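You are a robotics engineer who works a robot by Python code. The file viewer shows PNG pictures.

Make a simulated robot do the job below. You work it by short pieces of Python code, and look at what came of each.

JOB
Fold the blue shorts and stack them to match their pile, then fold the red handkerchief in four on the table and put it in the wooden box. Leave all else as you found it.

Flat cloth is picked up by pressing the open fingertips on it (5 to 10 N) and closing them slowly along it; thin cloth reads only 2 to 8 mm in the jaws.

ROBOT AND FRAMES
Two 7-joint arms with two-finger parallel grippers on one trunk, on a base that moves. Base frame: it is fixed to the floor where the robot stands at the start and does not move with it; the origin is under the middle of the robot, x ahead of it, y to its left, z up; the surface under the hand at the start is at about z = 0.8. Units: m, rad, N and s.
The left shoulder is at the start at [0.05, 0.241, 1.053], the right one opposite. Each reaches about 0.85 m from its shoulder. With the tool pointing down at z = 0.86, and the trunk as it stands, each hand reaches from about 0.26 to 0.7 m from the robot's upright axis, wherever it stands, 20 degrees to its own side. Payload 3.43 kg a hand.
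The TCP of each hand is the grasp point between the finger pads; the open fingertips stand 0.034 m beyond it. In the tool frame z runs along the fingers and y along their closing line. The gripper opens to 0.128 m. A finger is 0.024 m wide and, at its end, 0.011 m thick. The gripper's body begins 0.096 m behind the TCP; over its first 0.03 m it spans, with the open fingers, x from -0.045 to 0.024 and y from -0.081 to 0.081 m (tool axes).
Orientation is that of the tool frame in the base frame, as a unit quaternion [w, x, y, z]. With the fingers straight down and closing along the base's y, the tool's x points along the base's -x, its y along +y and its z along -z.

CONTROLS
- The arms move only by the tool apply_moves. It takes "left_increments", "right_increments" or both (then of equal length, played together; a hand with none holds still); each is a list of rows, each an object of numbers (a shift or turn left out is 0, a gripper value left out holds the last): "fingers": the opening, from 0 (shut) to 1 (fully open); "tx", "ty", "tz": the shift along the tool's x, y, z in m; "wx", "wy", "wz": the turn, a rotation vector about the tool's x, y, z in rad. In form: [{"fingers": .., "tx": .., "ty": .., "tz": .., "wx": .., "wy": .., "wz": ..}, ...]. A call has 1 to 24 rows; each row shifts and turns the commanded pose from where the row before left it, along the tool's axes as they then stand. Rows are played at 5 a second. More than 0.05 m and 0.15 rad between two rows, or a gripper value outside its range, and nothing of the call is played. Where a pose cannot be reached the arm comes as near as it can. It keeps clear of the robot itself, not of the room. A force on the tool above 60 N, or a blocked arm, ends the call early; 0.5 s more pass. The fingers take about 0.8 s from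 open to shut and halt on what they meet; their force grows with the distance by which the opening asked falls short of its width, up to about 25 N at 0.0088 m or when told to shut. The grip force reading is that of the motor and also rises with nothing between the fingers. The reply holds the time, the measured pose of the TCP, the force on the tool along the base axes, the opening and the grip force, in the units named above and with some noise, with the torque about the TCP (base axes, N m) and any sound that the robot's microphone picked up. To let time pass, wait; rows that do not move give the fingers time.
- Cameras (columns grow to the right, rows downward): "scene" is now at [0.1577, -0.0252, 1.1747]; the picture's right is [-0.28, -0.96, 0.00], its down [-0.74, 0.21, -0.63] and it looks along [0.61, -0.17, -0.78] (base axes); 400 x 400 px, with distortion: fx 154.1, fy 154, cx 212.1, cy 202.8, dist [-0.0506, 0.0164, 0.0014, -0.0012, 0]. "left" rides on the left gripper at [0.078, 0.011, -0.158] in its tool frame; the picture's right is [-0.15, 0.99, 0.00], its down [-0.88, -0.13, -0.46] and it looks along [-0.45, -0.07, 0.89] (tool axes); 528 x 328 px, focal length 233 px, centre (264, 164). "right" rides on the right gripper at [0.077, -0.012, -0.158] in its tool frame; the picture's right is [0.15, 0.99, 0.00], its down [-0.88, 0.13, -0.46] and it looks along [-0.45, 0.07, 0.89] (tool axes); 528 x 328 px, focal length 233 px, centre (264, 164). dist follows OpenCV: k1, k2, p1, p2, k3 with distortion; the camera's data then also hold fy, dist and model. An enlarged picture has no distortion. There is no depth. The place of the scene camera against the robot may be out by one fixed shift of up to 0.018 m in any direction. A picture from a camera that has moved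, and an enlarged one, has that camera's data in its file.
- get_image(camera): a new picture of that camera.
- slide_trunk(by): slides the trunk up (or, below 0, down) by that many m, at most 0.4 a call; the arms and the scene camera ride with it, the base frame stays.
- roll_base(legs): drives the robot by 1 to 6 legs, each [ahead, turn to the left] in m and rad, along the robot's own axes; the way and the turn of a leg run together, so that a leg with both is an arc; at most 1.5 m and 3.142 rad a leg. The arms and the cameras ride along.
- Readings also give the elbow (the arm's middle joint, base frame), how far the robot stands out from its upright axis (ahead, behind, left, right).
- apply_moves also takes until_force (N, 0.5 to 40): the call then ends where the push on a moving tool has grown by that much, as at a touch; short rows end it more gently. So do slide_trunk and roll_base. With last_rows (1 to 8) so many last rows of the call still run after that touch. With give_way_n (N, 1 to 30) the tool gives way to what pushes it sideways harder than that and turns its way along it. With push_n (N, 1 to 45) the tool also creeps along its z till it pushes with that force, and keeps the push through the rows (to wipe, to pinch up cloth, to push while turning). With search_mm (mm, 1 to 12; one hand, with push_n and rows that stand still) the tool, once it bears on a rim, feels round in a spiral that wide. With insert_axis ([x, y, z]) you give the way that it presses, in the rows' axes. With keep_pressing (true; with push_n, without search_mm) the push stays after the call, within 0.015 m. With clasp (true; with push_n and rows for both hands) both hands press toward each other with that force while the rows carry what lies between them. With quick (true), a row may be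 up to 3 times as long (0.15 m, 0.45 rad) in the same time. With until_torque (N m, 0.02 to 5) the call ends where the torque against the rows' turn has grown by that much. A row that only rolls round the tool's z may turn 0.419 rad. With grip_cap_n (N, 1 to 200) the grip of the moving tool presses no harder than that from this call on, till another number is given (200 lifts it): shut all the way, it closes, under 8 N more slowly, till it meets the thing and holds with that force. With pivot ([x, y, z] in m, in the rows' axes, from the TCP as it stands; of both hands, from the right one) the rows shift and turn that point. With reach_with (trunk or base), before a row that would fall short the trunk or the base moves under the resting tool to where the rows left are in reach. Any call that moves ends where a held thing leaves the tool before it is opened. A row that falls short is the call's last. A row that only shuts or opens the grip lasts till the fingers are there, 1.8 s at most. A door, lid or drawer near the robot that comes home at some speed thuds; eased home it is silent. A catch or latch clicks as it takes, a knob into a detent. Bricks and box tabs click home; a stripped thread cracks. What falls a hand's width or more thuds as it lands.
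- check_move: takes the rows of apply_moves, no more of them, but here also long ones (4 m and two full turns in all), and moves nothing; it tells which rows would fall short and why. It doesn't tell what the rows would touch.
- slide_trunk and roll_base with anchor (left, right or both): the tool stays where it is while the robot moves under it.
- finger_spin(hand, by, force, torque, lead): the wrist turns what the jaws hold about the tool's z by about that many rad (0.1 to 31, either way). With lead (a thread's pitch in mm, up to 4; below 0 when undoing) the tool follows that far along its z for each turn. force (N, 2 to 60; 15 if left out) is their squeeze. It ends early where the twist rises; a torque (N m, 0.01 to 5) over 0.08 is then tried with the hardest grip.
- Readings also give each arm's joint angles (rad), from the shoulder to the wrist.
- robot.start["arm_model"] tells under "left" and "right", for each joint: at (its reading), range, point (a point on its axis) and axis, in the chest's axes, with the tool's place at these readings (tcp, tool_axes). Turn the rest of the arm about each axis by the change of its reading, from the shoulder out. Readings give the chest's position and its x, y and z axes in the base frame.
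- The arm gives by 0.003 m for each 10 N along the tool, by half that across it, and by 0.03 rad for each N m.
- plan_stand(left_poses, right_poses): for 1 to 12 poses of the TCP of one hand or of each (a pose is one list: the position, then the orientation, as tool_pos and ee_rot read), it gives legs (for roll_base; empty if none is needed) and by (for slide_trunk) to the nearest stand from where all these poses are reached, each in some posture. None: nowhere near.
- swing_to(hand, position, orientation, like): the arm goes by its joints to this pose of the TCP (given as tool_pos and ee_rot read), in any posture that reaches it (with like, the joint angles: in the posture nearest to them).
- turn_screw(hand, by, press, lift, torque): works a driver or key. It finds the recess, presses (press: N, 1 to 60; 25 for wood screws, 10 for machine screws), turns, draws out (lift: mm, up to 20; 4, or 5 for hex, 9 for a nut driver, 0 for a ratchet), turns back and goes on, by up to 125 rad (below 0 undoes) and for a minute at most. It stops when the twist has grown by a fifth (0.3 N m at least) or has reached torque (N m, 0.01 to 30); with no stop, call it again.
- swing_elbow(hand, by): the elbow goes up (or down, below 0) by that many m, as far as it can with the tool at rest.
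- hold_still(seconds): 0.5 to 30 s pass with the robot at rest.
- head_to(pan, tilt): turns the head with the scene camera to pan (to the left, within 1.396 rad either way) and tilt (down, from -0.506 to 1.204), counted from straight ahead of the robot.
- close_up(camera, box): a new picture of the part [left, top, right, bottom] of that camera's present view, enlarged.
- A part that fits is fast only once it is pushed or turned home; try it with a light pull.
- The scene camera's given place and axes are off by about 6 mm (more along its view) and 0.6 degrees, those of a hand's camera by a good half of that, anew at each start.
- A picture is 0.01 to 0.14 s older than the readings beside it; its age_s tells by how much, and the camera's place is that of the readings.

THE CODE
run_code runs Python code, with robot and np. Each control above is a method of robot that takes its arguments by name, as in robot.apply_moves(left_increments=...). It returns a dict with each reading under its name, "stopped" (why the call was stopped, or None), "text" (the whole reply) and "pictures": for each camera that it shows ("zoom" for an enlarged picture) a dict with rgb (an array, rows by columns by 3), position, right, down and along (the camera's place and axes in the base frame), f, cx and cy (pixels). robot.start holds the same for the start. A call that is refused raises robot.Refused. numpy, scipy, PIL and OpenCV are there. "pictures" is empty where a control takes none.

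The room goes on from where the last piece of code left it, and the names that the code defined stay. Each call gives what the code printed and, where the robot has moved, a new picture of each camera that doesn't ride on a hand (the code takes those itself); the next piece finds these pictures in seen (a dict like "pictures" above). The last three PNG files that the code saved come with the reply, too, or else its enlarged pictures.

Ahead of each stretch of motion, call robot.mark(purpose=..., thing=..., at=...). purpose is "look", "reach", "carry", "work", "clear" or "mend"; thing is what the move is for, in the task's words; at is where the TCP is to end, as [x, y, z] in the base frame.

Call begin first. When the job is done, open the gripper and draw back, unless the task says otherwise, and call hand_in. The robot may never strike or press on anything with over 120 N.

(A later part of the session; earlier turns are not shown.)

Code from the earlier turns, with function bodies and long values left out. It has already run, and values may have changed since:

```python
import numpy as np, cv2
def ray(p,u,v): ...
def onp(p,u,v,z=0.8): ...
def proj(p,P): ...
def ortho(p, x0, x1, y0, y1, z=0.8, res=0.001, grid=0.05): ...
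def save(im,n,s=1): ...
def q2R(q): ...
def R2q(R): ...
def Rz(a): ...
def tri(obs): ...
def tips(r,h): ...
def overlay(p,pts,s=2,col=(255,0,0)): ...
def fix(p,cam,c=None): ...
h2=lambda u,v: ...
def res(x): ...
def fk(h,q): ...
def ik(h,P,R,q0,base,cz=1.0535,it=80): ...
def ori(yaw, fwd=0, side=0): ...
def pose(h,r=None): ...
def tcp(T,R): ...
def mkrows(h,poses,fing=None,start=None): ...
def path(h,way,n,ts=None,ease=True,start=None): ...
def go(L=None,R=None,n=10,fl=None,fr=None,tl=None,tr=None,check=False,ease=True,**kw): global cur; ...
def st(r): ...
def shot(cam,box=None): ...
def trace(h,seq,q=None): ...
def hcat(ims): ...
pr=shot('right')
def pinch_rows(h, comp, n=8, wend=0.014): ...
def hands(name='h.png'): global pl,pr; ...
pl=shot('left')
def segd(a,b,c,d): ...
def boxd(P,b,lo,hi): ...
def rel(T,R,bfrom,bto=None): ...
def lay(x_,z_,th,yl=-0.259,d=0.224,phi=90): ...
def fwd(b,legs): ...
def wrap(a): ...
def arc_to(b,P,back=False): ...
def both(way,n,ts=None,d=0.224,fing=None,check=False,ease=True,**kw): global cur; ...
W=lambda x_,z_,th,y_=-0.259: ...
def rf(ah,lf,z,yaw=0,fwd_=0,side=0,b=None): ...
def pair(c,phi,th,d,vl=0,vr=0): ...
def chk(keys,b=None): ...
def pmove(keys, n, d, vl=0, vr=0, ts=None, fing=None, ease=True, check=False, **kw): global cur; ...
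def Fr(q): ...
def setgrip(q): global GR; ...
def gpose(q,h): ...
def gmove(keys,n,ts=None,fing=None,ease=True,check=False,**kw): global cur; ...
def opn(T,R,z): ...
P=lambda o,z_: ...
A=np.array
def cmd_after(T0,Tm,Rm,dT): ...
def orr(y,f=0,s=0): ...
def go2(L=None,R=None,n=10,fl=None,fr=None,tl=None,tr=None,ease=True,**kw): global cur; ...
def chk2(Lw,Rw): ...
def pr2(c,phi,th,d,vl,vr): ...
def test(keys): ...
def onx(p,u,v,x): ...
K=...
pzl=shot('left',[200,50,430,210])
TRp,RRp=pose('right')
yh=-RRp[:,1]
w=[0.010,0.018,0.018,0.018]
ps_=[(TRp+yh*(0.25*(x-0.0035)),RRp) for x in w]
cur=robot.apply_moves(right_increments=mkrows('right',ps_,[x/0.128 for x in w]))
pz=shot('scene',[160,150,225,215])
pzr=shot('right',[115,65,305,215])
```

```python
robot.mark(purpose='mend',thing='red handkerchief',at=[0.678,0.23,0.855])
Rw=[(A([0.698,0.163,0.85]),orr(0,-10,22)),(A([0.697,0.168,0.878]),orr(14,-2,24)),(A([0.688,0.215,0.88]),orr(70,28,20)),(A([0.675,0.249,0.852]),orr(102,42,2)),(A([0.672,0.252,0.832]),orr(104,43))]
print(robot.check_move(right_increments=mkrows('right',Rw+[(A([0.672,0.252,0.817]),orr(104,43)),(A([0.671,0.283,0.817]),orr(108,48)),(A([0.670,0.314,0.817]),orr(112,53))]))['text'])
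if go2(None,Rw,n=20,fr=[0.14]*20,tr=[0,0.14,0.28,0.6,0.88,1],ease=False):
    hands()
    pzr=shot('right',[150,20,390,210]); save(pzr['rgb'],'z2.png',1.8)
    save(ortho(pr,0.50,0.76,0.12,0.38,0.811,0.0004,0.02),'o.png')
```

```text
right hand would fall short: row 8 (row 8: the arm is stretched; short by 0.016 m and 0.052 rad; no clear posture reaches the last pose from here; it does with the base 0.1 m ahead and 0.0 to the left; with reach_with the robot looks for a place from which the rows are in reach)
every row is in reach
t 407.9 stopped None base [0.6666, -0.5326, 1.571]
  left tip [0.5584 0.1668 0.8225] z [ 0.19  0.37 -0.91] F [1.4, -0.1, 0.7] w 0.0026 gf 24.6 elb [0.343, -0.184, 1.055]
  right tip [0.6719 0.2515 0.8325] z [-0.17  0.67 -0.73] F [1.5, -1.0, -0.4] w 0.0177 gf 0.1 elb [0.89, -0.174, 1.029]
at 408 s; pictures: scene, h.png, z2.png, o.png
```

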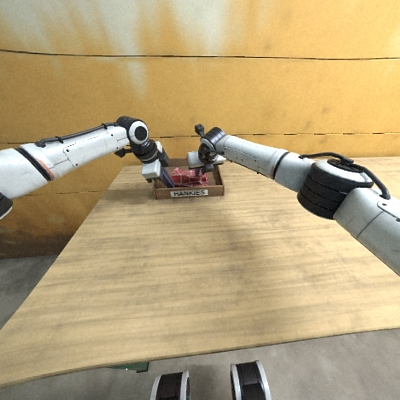

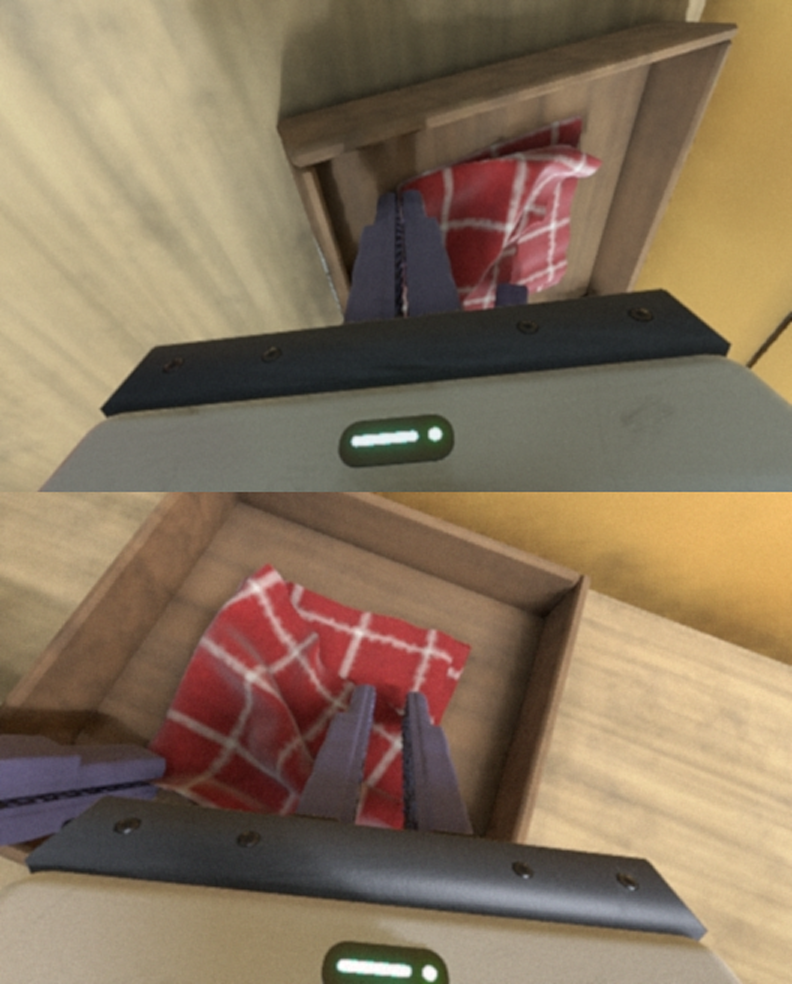

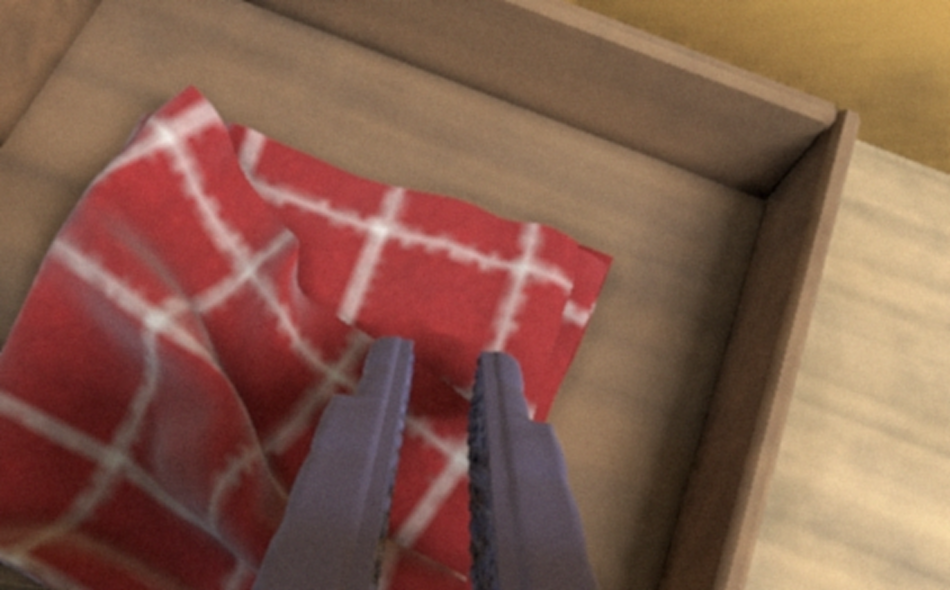

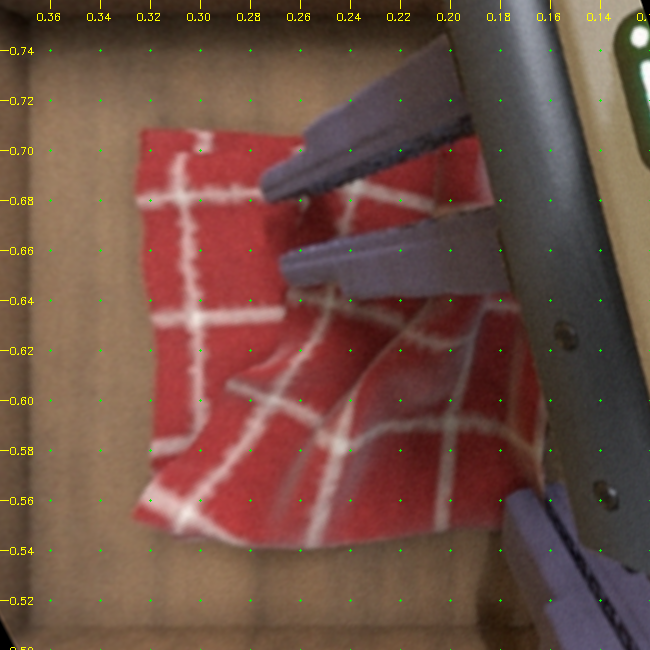

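```python
print(robot.check_move(right_increments=mkrows('right',[(A([0.672,0.240,0.817]),orr(104,42)),(A([0.672,0.272,0.817]),orr(108,47)),(A([0.672,0.303,0.817]),orr(111,51))]))['text'])
go2(None,[(A([0.672,0.241,0.8235]),orr(104,42))],n=3)
Tn,Rn=pose('right')
ps_=[(Tn-A([0,0,0.0015*k]),Rn) for k in range(1,9)]
cur=robot.apply_moves(right_increments=mkrows('right',ps_),until_force=5); st(cur)
pzr=shot('right',[150,20,390,210]); save(pzr['rgb'],'z2.png',1.8)
```

```text
right hand would fall short: row 3 (row 3: the arm is stretched; short by 0.007 m and 0.017 rad; the last pose is in reach with the trunk moved by -0.05 m; with reach_with the robot looks for a place from which the rows are in reach)
every row is in reach
t 408.8 stopped None base [0.6666, -0.5326, 1.571]
  left tip [0.5585 0.1668 0.8225] z [ 0.19  0.37 -0.91] F [1.4, -0.1, 0.8] w 0.0026 gf 24.3 elb [0.343, -0.184, 1.055]
  right tip [0.6723 0.2417 0.8235] z [-0.16  0.65 -0.74] F [1.2, 0.6, -0.9] w 0.0177 gf 0.0 elb [0.897, -0.174, 1.027]
t 410.7 stopped stopped in row 7 (right hand): the force on the tool changed by as much as was asked; the commanded pose now lies on the row's line, as far along as the tool got base [0.6666, -0.5326, 1.571]
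  left tip [0.5585 0.1667 0.8225] z [ 0.19  0.37 -0.91] F [1.1, 0.1, 1.1] w 0.0026 gf 25.3 elb [0.343, -0.184, 1.055]
  right tip [0.6723 0.2414 0.8188] z [-0.16  0.65 -0.74] F [2.2, -0.8, 1.0] w 0.0177 gf 0.1 elb [0.897, -0.174, 1.024]
at 411 s; pictures: scene, z2.png
```

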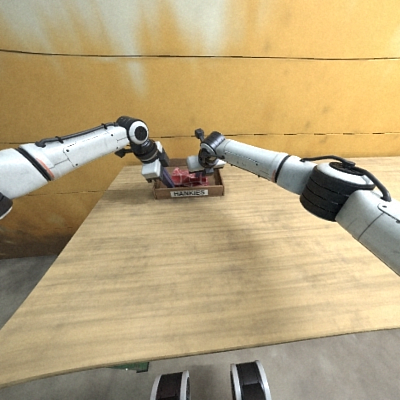

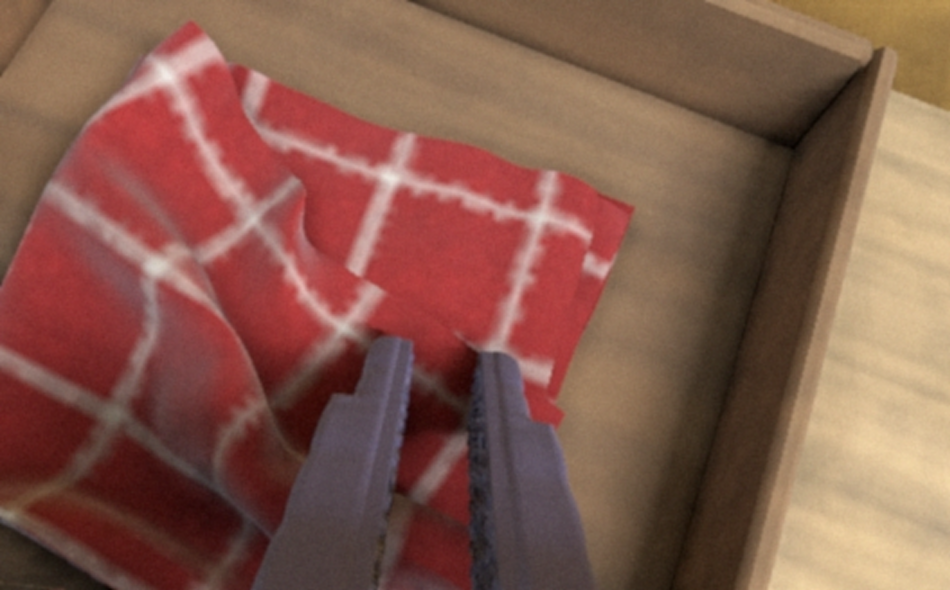

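```python
Tn,Rn=pose('right')
sel=None
for ph,th in [(110,52),(110,53.5),(110,55),(114,55)]:
    way=[(A([0.672,0.272,0.8188]),orr((104+ph)/2,(42+th)/2+0.5)),(A([0.672,0.3025,0.8193]),orr(ph,th))]
    ps_=path('right',way,12,ease=False)
    rows=[{}]*2+mkrows('right',ps_)
    t=robot.check_move(right_increments=rows)['text']; print(ph,th,t)
    if t.startswith('every row'): sel=rows; break
if sel:
    robot.mark(purpose='mend',thing='red handkerchief',at=[0.682,0.277,0.84])
    cur=robot.apply_moves(right_increments=sel,push_n=4,insert_axis=[float(x) for x in Rn.T@A([0,0,-1.])]); st(cur)
    hands()
    pzr=shot('right',[130,40,370,218]); save(pzr['rgb'],'z2.png',1.8)
    save(hcat([ortho(pr,0.50,0.76,0.12,0.38,0.811,0.0005,0.02),ortho(pl,0.50,0.76,0.12,0.38,0.811,0.0005,0.02)]),'o.png')
```

```text
110 52 every row is in reach
t 414.1 stopped None base [0.6666, -0.5326, 1.571]
  left tip [0.5587 0.1669 0.8228] z [ 0.19  0.37 -0.91] F [1.6, 0.5, 1.1] w 0.0026 gf 24.8 elb [0.343, -0.184, 1.055]
  right tip [0.6714 0.3011 0.8202] z [-0.27  0.74 -0.62] F [2.2, -1.8, 2.3] w 0.0174 gf 0.2 elb [0.833, -0.184, 1.016]
at 414 s; pictures: scene, h.png, z2.png, o.png
```

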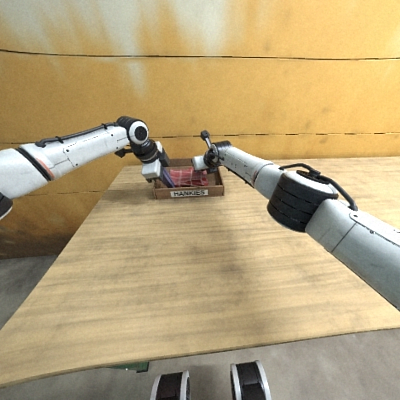

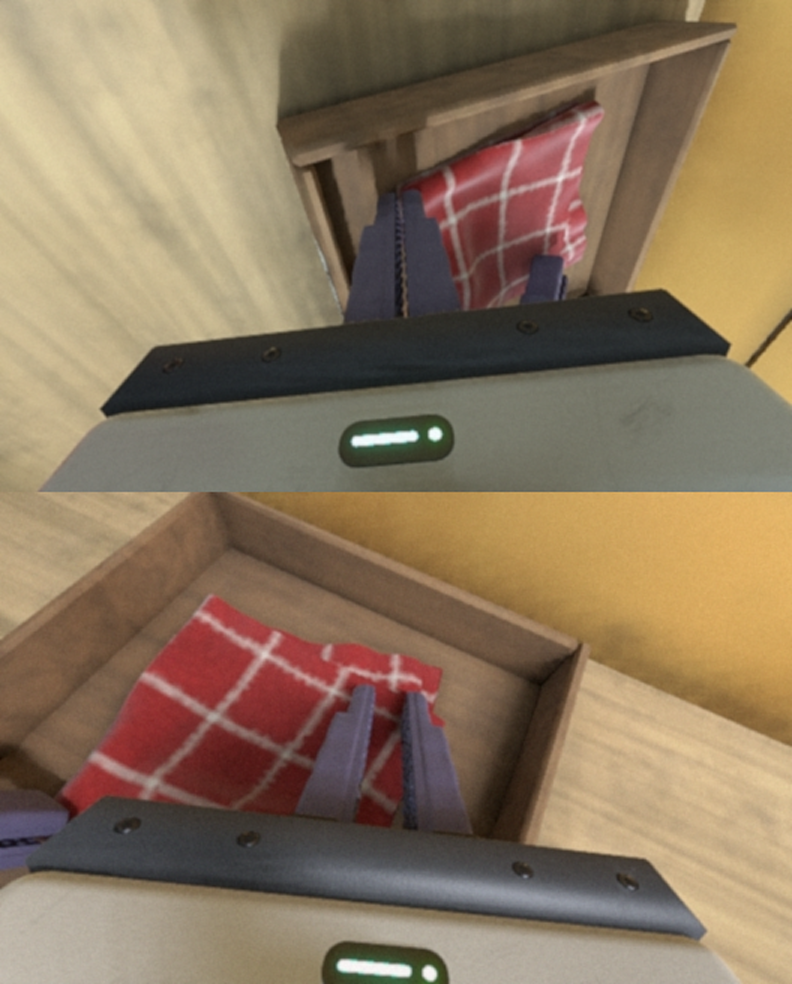

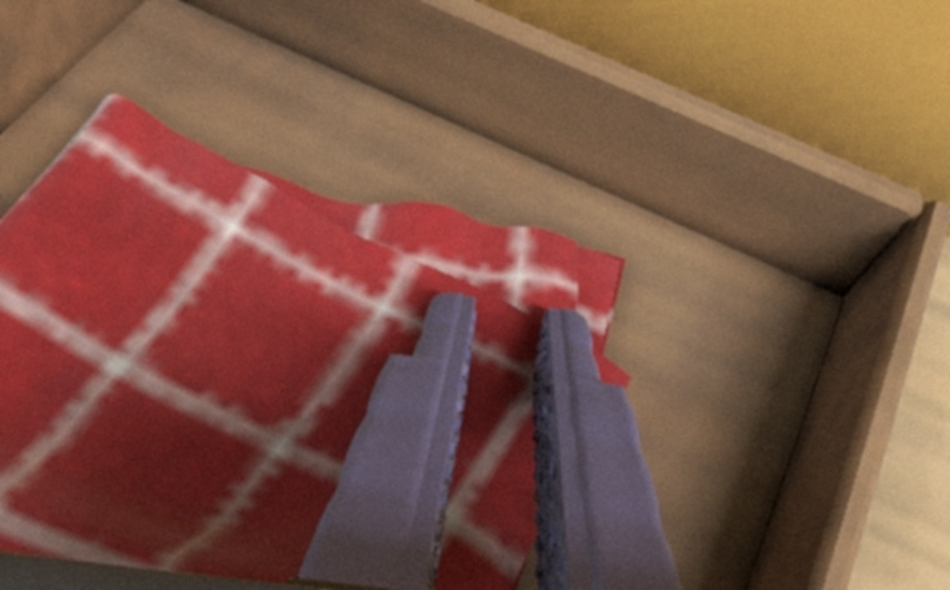

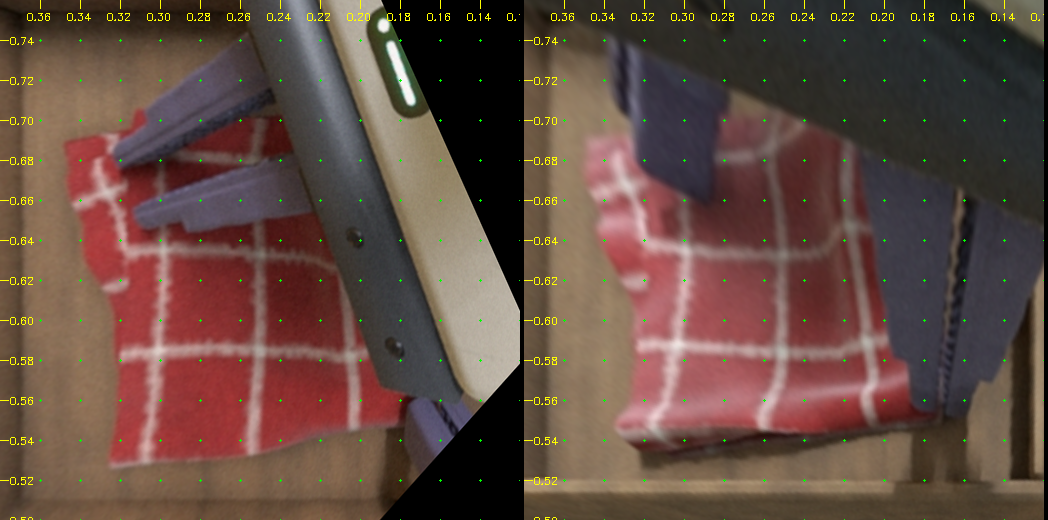

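```python
robot.mark(purpose='clear',thing='red handkerchief',at=[0.70,0.16,0.93])
go2(None,[(A([0.672,0.298,0.838]),orr(110,52)),(A([0.685,0.24,0.885]),orr(104,40)),(A([0.695,0.17,0.90]),orr(100,28))],n=10)
hands()
pzr=shot('right',[130,0,400,210]); save(pzr['rgb'],'z2.png',1.8)
save(hcat([ortho(pr,0.50,0.76,0.12,0.38,0.811,0.0005,0.02),ortho(pl,0.50,0.76,0.12,0.38,0.811,0.0005,0.02)]),'o.png')
pz=shot('scene',[155,150,230,210])
save(pz['rgb'],'z.png',1.7)
```

```text
every row is in reach
t 416.7 stopped None base [0.6666, -0.5326, 1.571]
  left tip [0.5584 0.1669 0.8224] z [ 0.19  0.37 -0.91] F [0.6, -0.5, 1.0] w 0.0026 gf 24.6 elb [0.343, -0.184, 1.055]
  right tip [0.696  0.1705 0.8988] z [-0.08  0.46 -0.88] F [1.3, -0.3, -1.8] w 0.0177 gf 0.0 elb [0.915, -0.174, 1.083]
at 417 s; pictures: scene, z2.png, o.png, z.png
```

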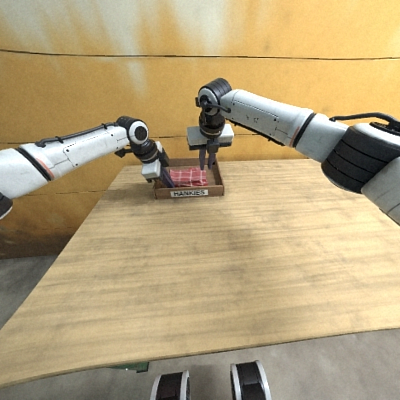

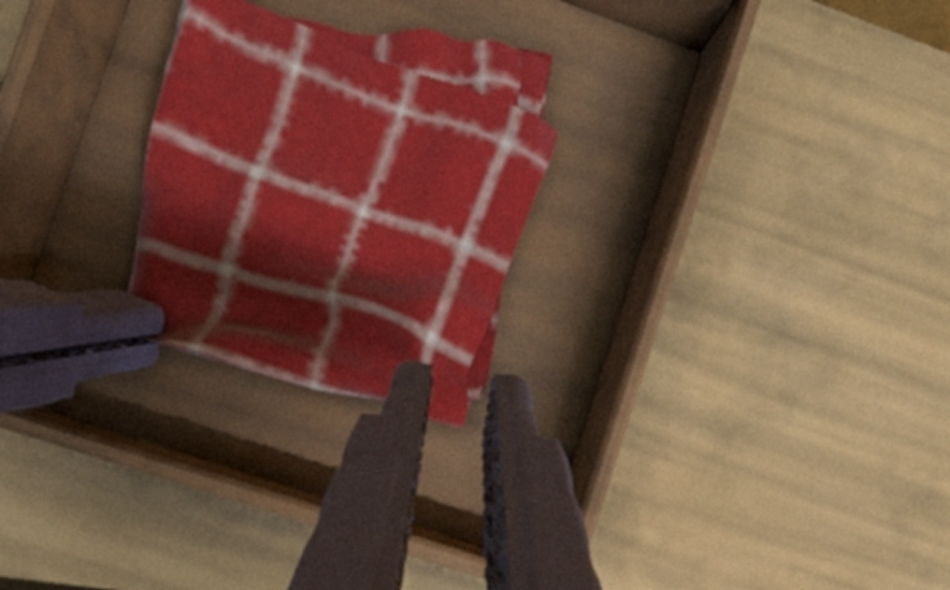

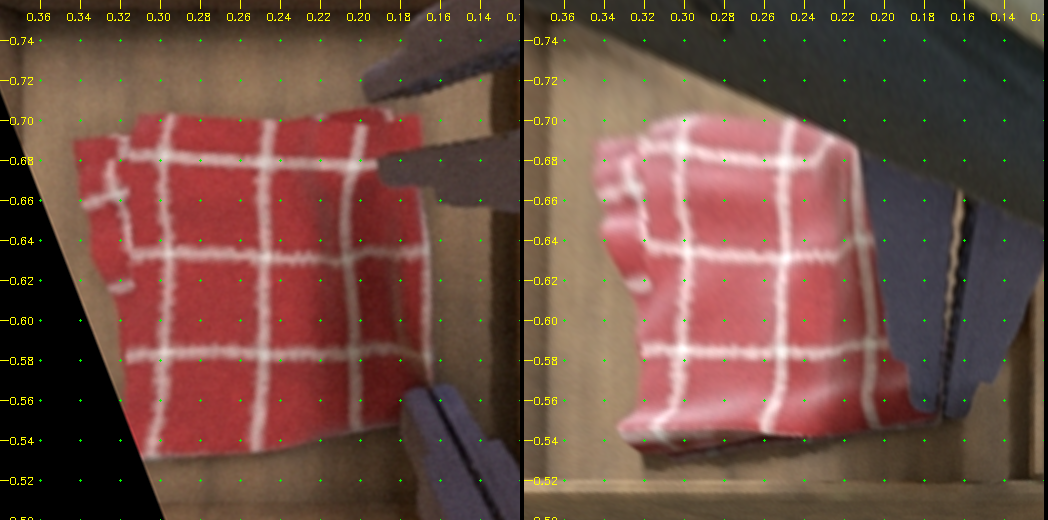

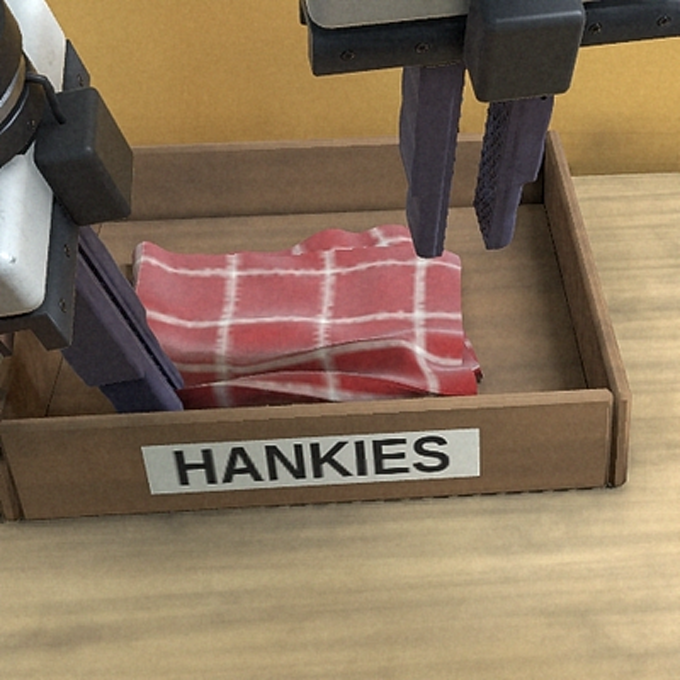

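```python
p1=shot('right',[230,0,310,80]); save(ortho(p1,0.62,0.73,0.27,0.37,0.811,0.00015,0.01),'o.png')
p2=shot('right',[215,80,305,170]); save(p2['rgb'],'z2.png',1.5)
p3=shot('scene',[180,160,220,195]); save(p3['rgb'],'z.png',2)
```

```text
at 417 s; pictures: o.png, z2.png, z.png
```

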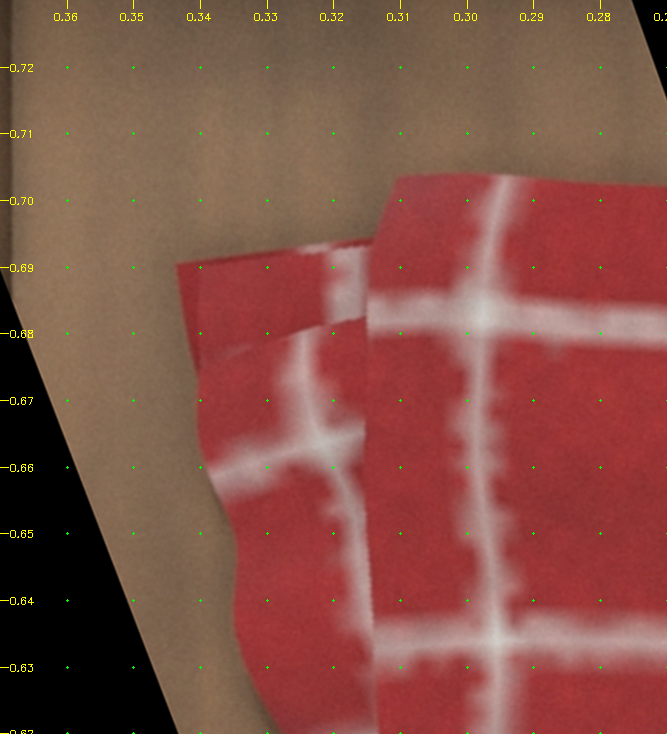

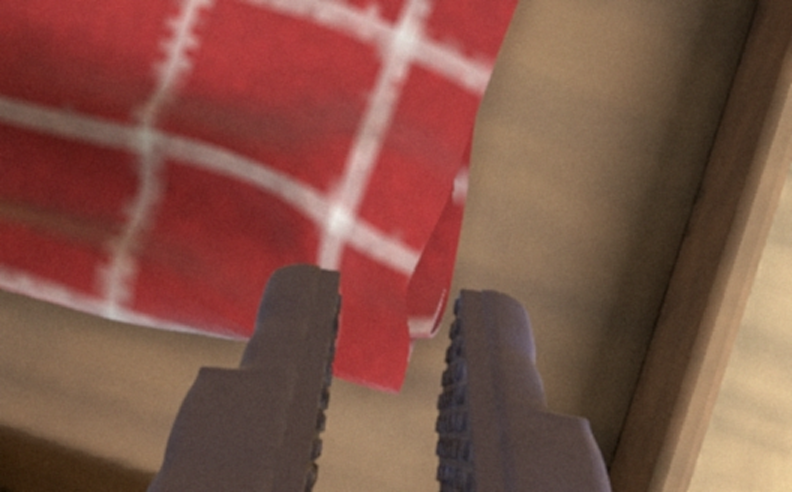

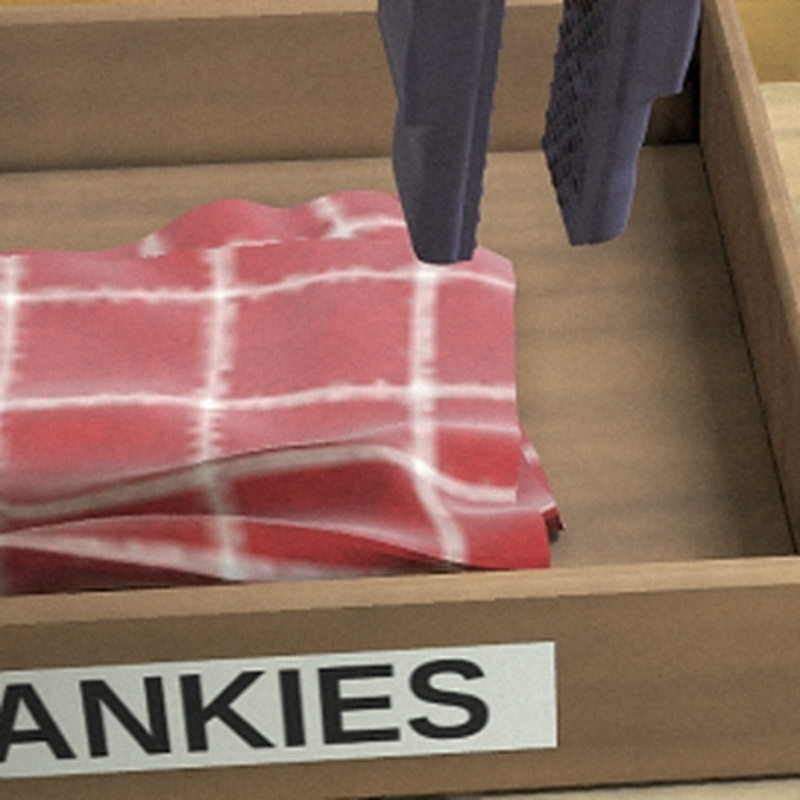

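```python
robot.mark(purpose='mend',thing='red handkerchief',at=[0.678,0.277,0.841])
ok=go2(None,[(A([0.68,0.25,0.862]),orr(105,42)),(A([0.673,0.273,0.832]),orr(107,47)),(A([0.673,0.273,0.8205]),orr(107,47))],n=11,tr=[0,0.5,0.8,1])
if ok:
    Tn,Rn=pose('right')
    ps_=path('right',[(A([0.668,0.3025,Tn[2]+0.0005]),orr(111,52.5))],7,ease=False)
    rows=[{}]*3+mkrows('right',ps_)
    t=robot.check_move(right_increments=rows)['text']; print(t)
    if t.startswith('every row'):
        cur=robot.apply_moves(right_increments=rows,push_n=3,insert_axis=[float(x) for x in Rn.T@A([0,0,-1.])]); st(cur)
    hands()
    pzr=shot('right',[130,40,370,218]); save(pzr['rgb'],'z2.png',1.8)
    save(hcat([ortho(pr,0.50,0.76,0.12,0.38,0.811,0.0005,0.02),ortho(pl,0.50,0.76,0.12,0.38,0.811,0.0005,0.02)]),'o.png')
```

```text
every row is in reach
t 419.2 stopped None base [0.6666, -0.5326, 1.571]
  left tip [0.5584 0.1669 0.8224] z [ 0.19  0.37 -0.91] F [1.0, -0.4, 0.7] w 0.0026 gf 24.3 elb [0.343, -0.184, 1.055]
  right tip [0.6726 0.273  0.8206] z [-0.21  0.7  -0.68] F [2.0, -1.3, -0.3] w 0.0177 gf 0.1 elb [0.88, -0.175, 1.019]
every row is in reach
t 421.7 stopped None base [0.6666, -0.5326, 1.571]
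  left tip [0.5589 0.1669 0.8229] z [ 0.19  0.37 -0.91] F [1.7, 0.8, 0.0] w 0.0026 gf 25.1 elb [0.343, -0.184, 1.055]
  right tip [0.6673 0.3027 0.8203] z [-0.29  0.75 -0.6 ] F [1.6, -2.7, 2.8] w 0.0174 gf 0.0 elb [0.834, -0.184, 1.014]
at 422 s; pictures: scene, h.png, z2.png, o.png
```

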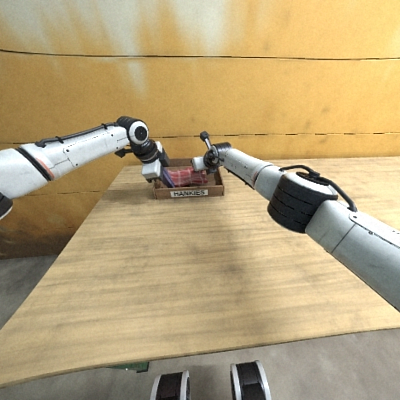

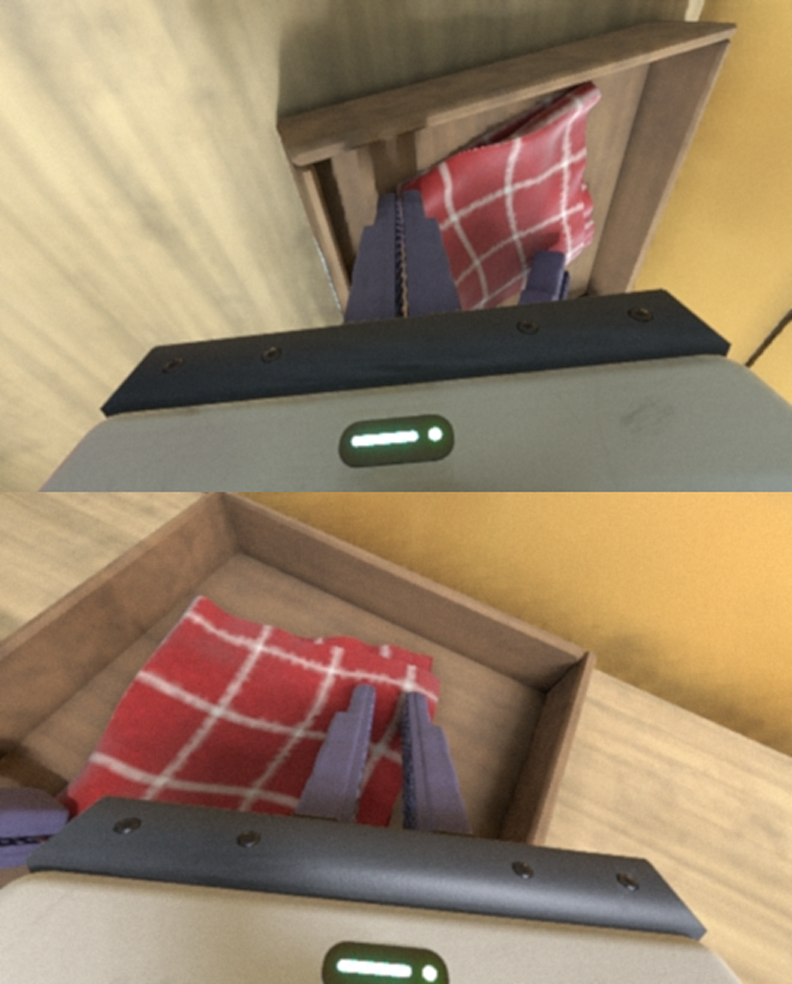

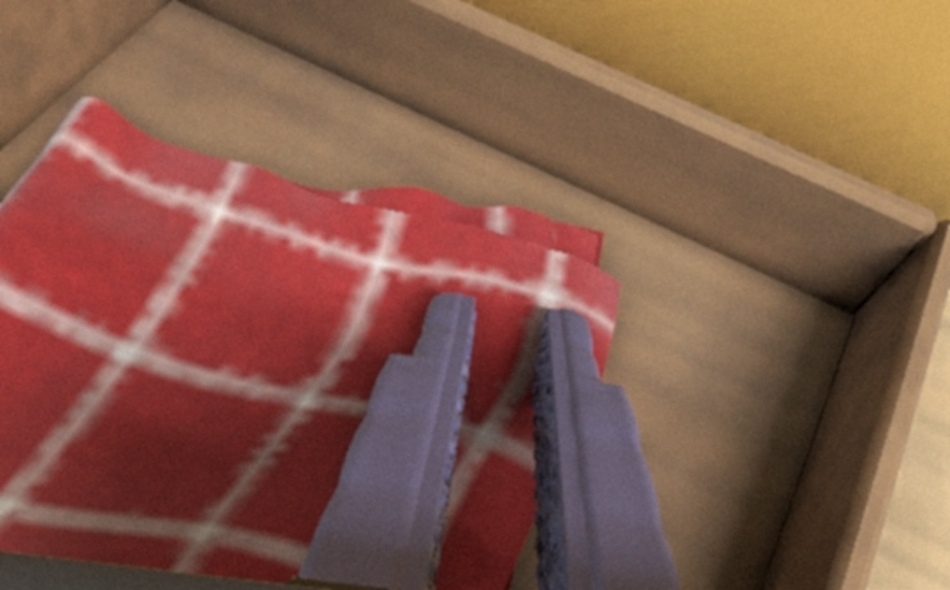

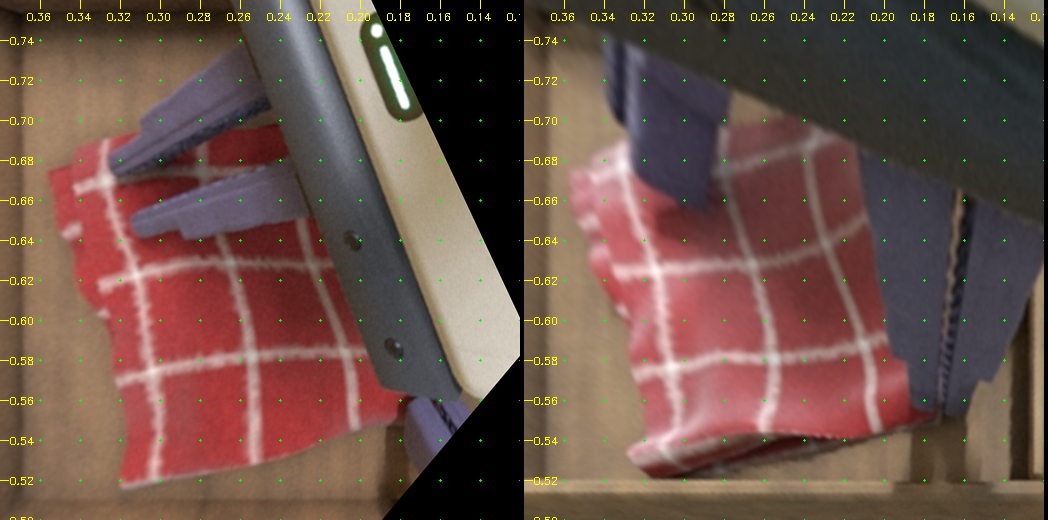

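```python
robot.mark(purpose='clear',thing='red handkerchief',at=[0.61,0.12,0.95])
Lw=[(A([0.5585,0.172,0.8235]),ori(0,11,22)),(A([0.5575,0.171,0.842]),ori(0,11,22)),(A([0.553,0.163,0.875]),ori(0,11,22)),(A([0.535,0.13,0.92]),ori(0,11,22))]
Rw=[(A([0.668,0.299,0.842]),orr(111,52)),(A([0.677,0.265,0.875]),orr(107,45)),(A([0.69,0.215,0.90]),orr(103,35)),(A([0.70,0.165,0.92]),orr(100,28))]
ts=[0,0.3,0.52,0.75,1]; n=14
fl=[0.07,0.12,0.14,0.14,0.14,0.14,0.14,0.14,0.14,0.14,0.16,0.2,0.25,0.3]
fr=[0.14]*10+[0.16,0.2,0.25,0.3]
go2(Lw,Rw,n=n,fl=fl,fr=fr,tl=ts,tr=ts,ease=False)
hands()
save(hcat([ortho(pr,0.48,0.78,0.10,0.40,0.811,0.0006,0.02),ortho(pl,0.48,0.78,0.10,0.40,0.811,0.0006,0.02)]),'o.png')
pz=shot('scene',[148,148,230,210])
save(pz['rgb'],'z.png',1.7)
```

```text
every row is in reach
t 425.2 stopped None base [0.6666, -0.5326, 1.571]
  left tip [0.5346 0.1304 0.9201] z [ 0.19  0.37 -0.91] F [1.7, 0.9, 0.7] w 0.0386 gf 0.1 elb [0.305, -0.202, 1.1]
  right tip [0.7006 0.1651 0.9191] z [-0.08  0.46 -0.88] F [-0.7, -0.6, -0.3] w 0.0386 gf 0.1 elb [0.921, -0.176, 1.094]
at 425 s; pictures: scene, h.png, o.png, z.png
```

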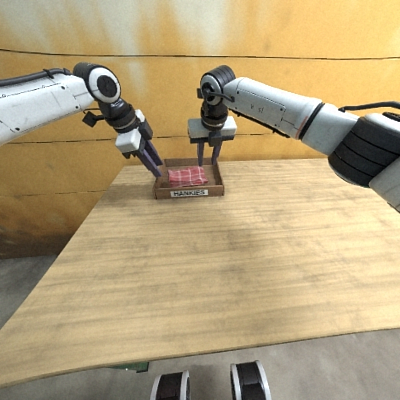

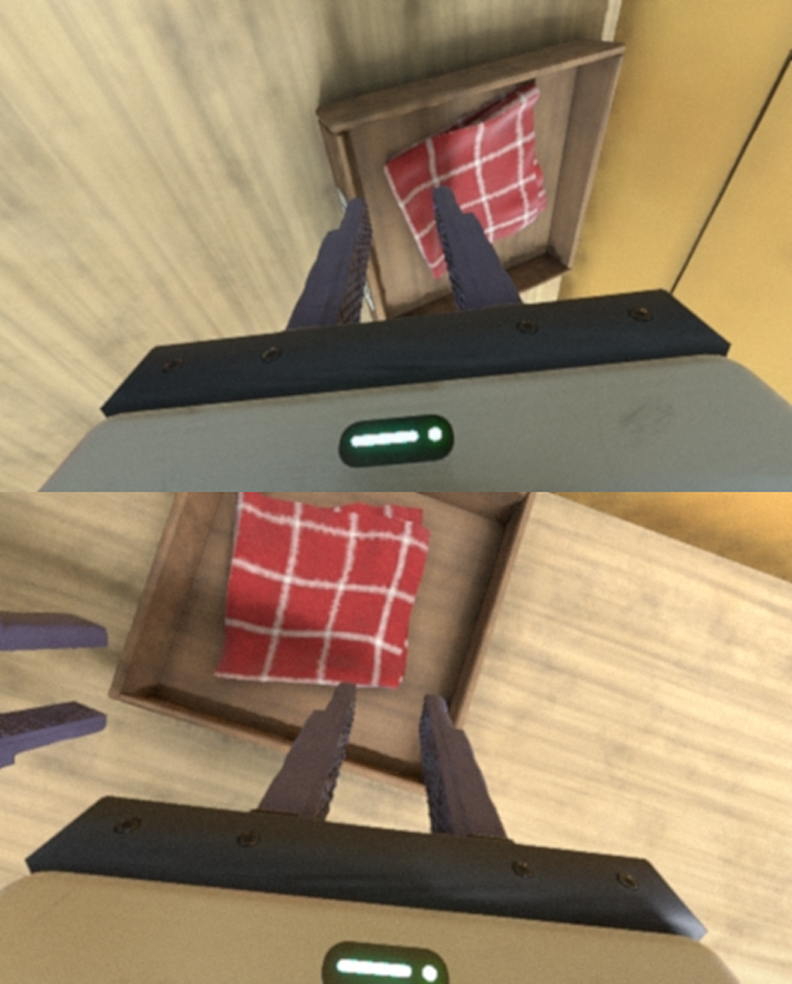

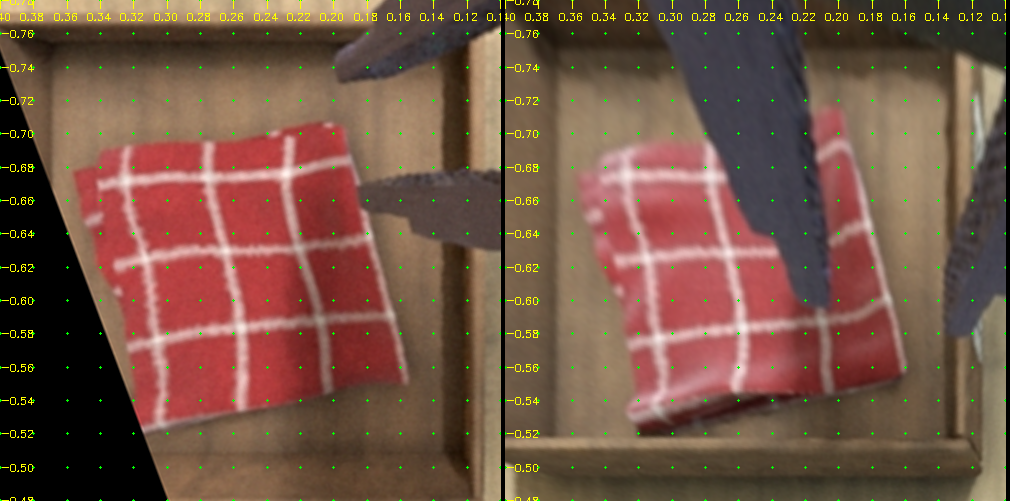

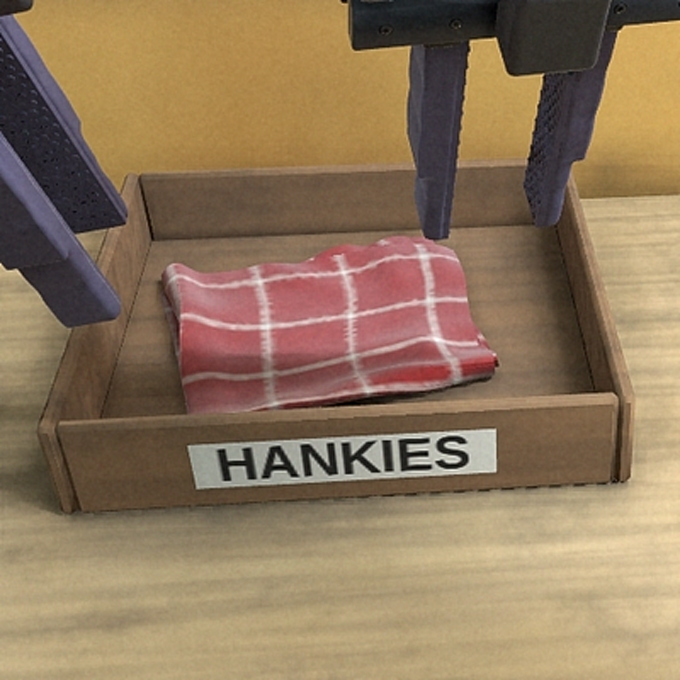

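```python
robot.mark(purpose='clear',thing='red handkerchief',at=[0.66,-0.06,1.02])
go2([(A([0.48,-0.05,0.99]),ori(0,8,10))],[(A([0.84,-0.05,0.99]),orr(100,12))],n=10,fl=1.0,fr=1.0)
pz=shot('scene',[148,148,230,210])
save(pz['rgb'],'z.png',1.5)
robot.mark(purpose='look',thing='blue shorts',at=[float(x) for x in cur['right_tool_pos']])
cur=robot.head_to(pan=-0.85,tilt=0.5); st(cur)
ps=shot('scene')
uv=proj(ps,A([1.87,-0.14,0.85])); print(uv)
u,v=[float(x) for x in np.ravel(uv)[:2]]
z=robot.close_up(camera='scene',box=[int(u-35),int(v-28),int(u+35),int(v+28)])
save(z['pictures']['zoom']['rgb'],'z2.png',1.6)
```

```text
every row is in reach
t 427.7 stopped None base [0.6666, -0.5326, 1.571]
  left tip [ 0.479  -0.0503  0.9901] z [ 0.14  0.17 -0.98] F [0.6, 0.7, 0.6] w 0.1279 gf 0.1 elb [0.222, -0.263, 1.133]
  right tip [ 0.8395 -0.0498  0.9899] z [-0.03  0.21 -0.98] F [0.9, 0.5, -0.6] w 0.1279 gf 0.2 elb [1.089, -0.249, 1.143]
t 429.2 stopped None base [0.6666, -0.5326, 1.571]
  left tip [ 0.4792 -0.0501  0.9901] z [ 0.14  0.17 -0.98] F [0.7, 0.7, 0.5] w 0.1279 gf 0.0 elb [0.222, -0.262, 1.133]
  right tip [ 0.8398 -0.0496  0.9901] z [-0.03  0.21 -0.98] F [0.4, -0.2, -0.3] w 0.1279 gf 0.1 elb [1.088, -0.248, 1.143]
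[[293.188  176.3581]]
at 429 s; pictures: scene, z.png, z2.png
```

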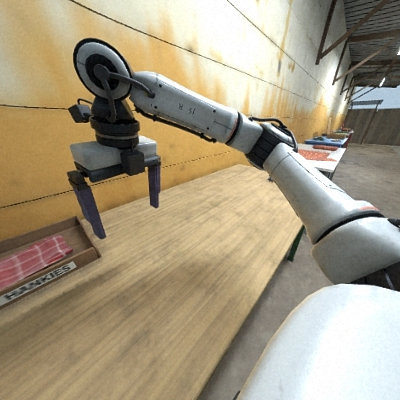

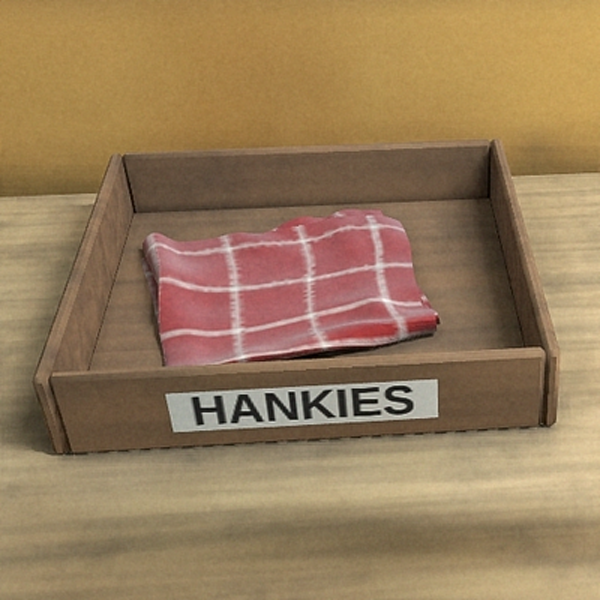

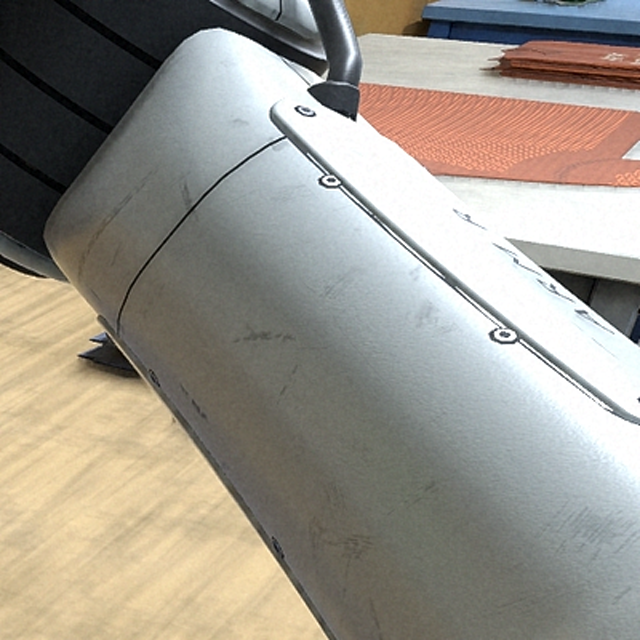

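Request:
hand_in()

```text
Handed in.
```

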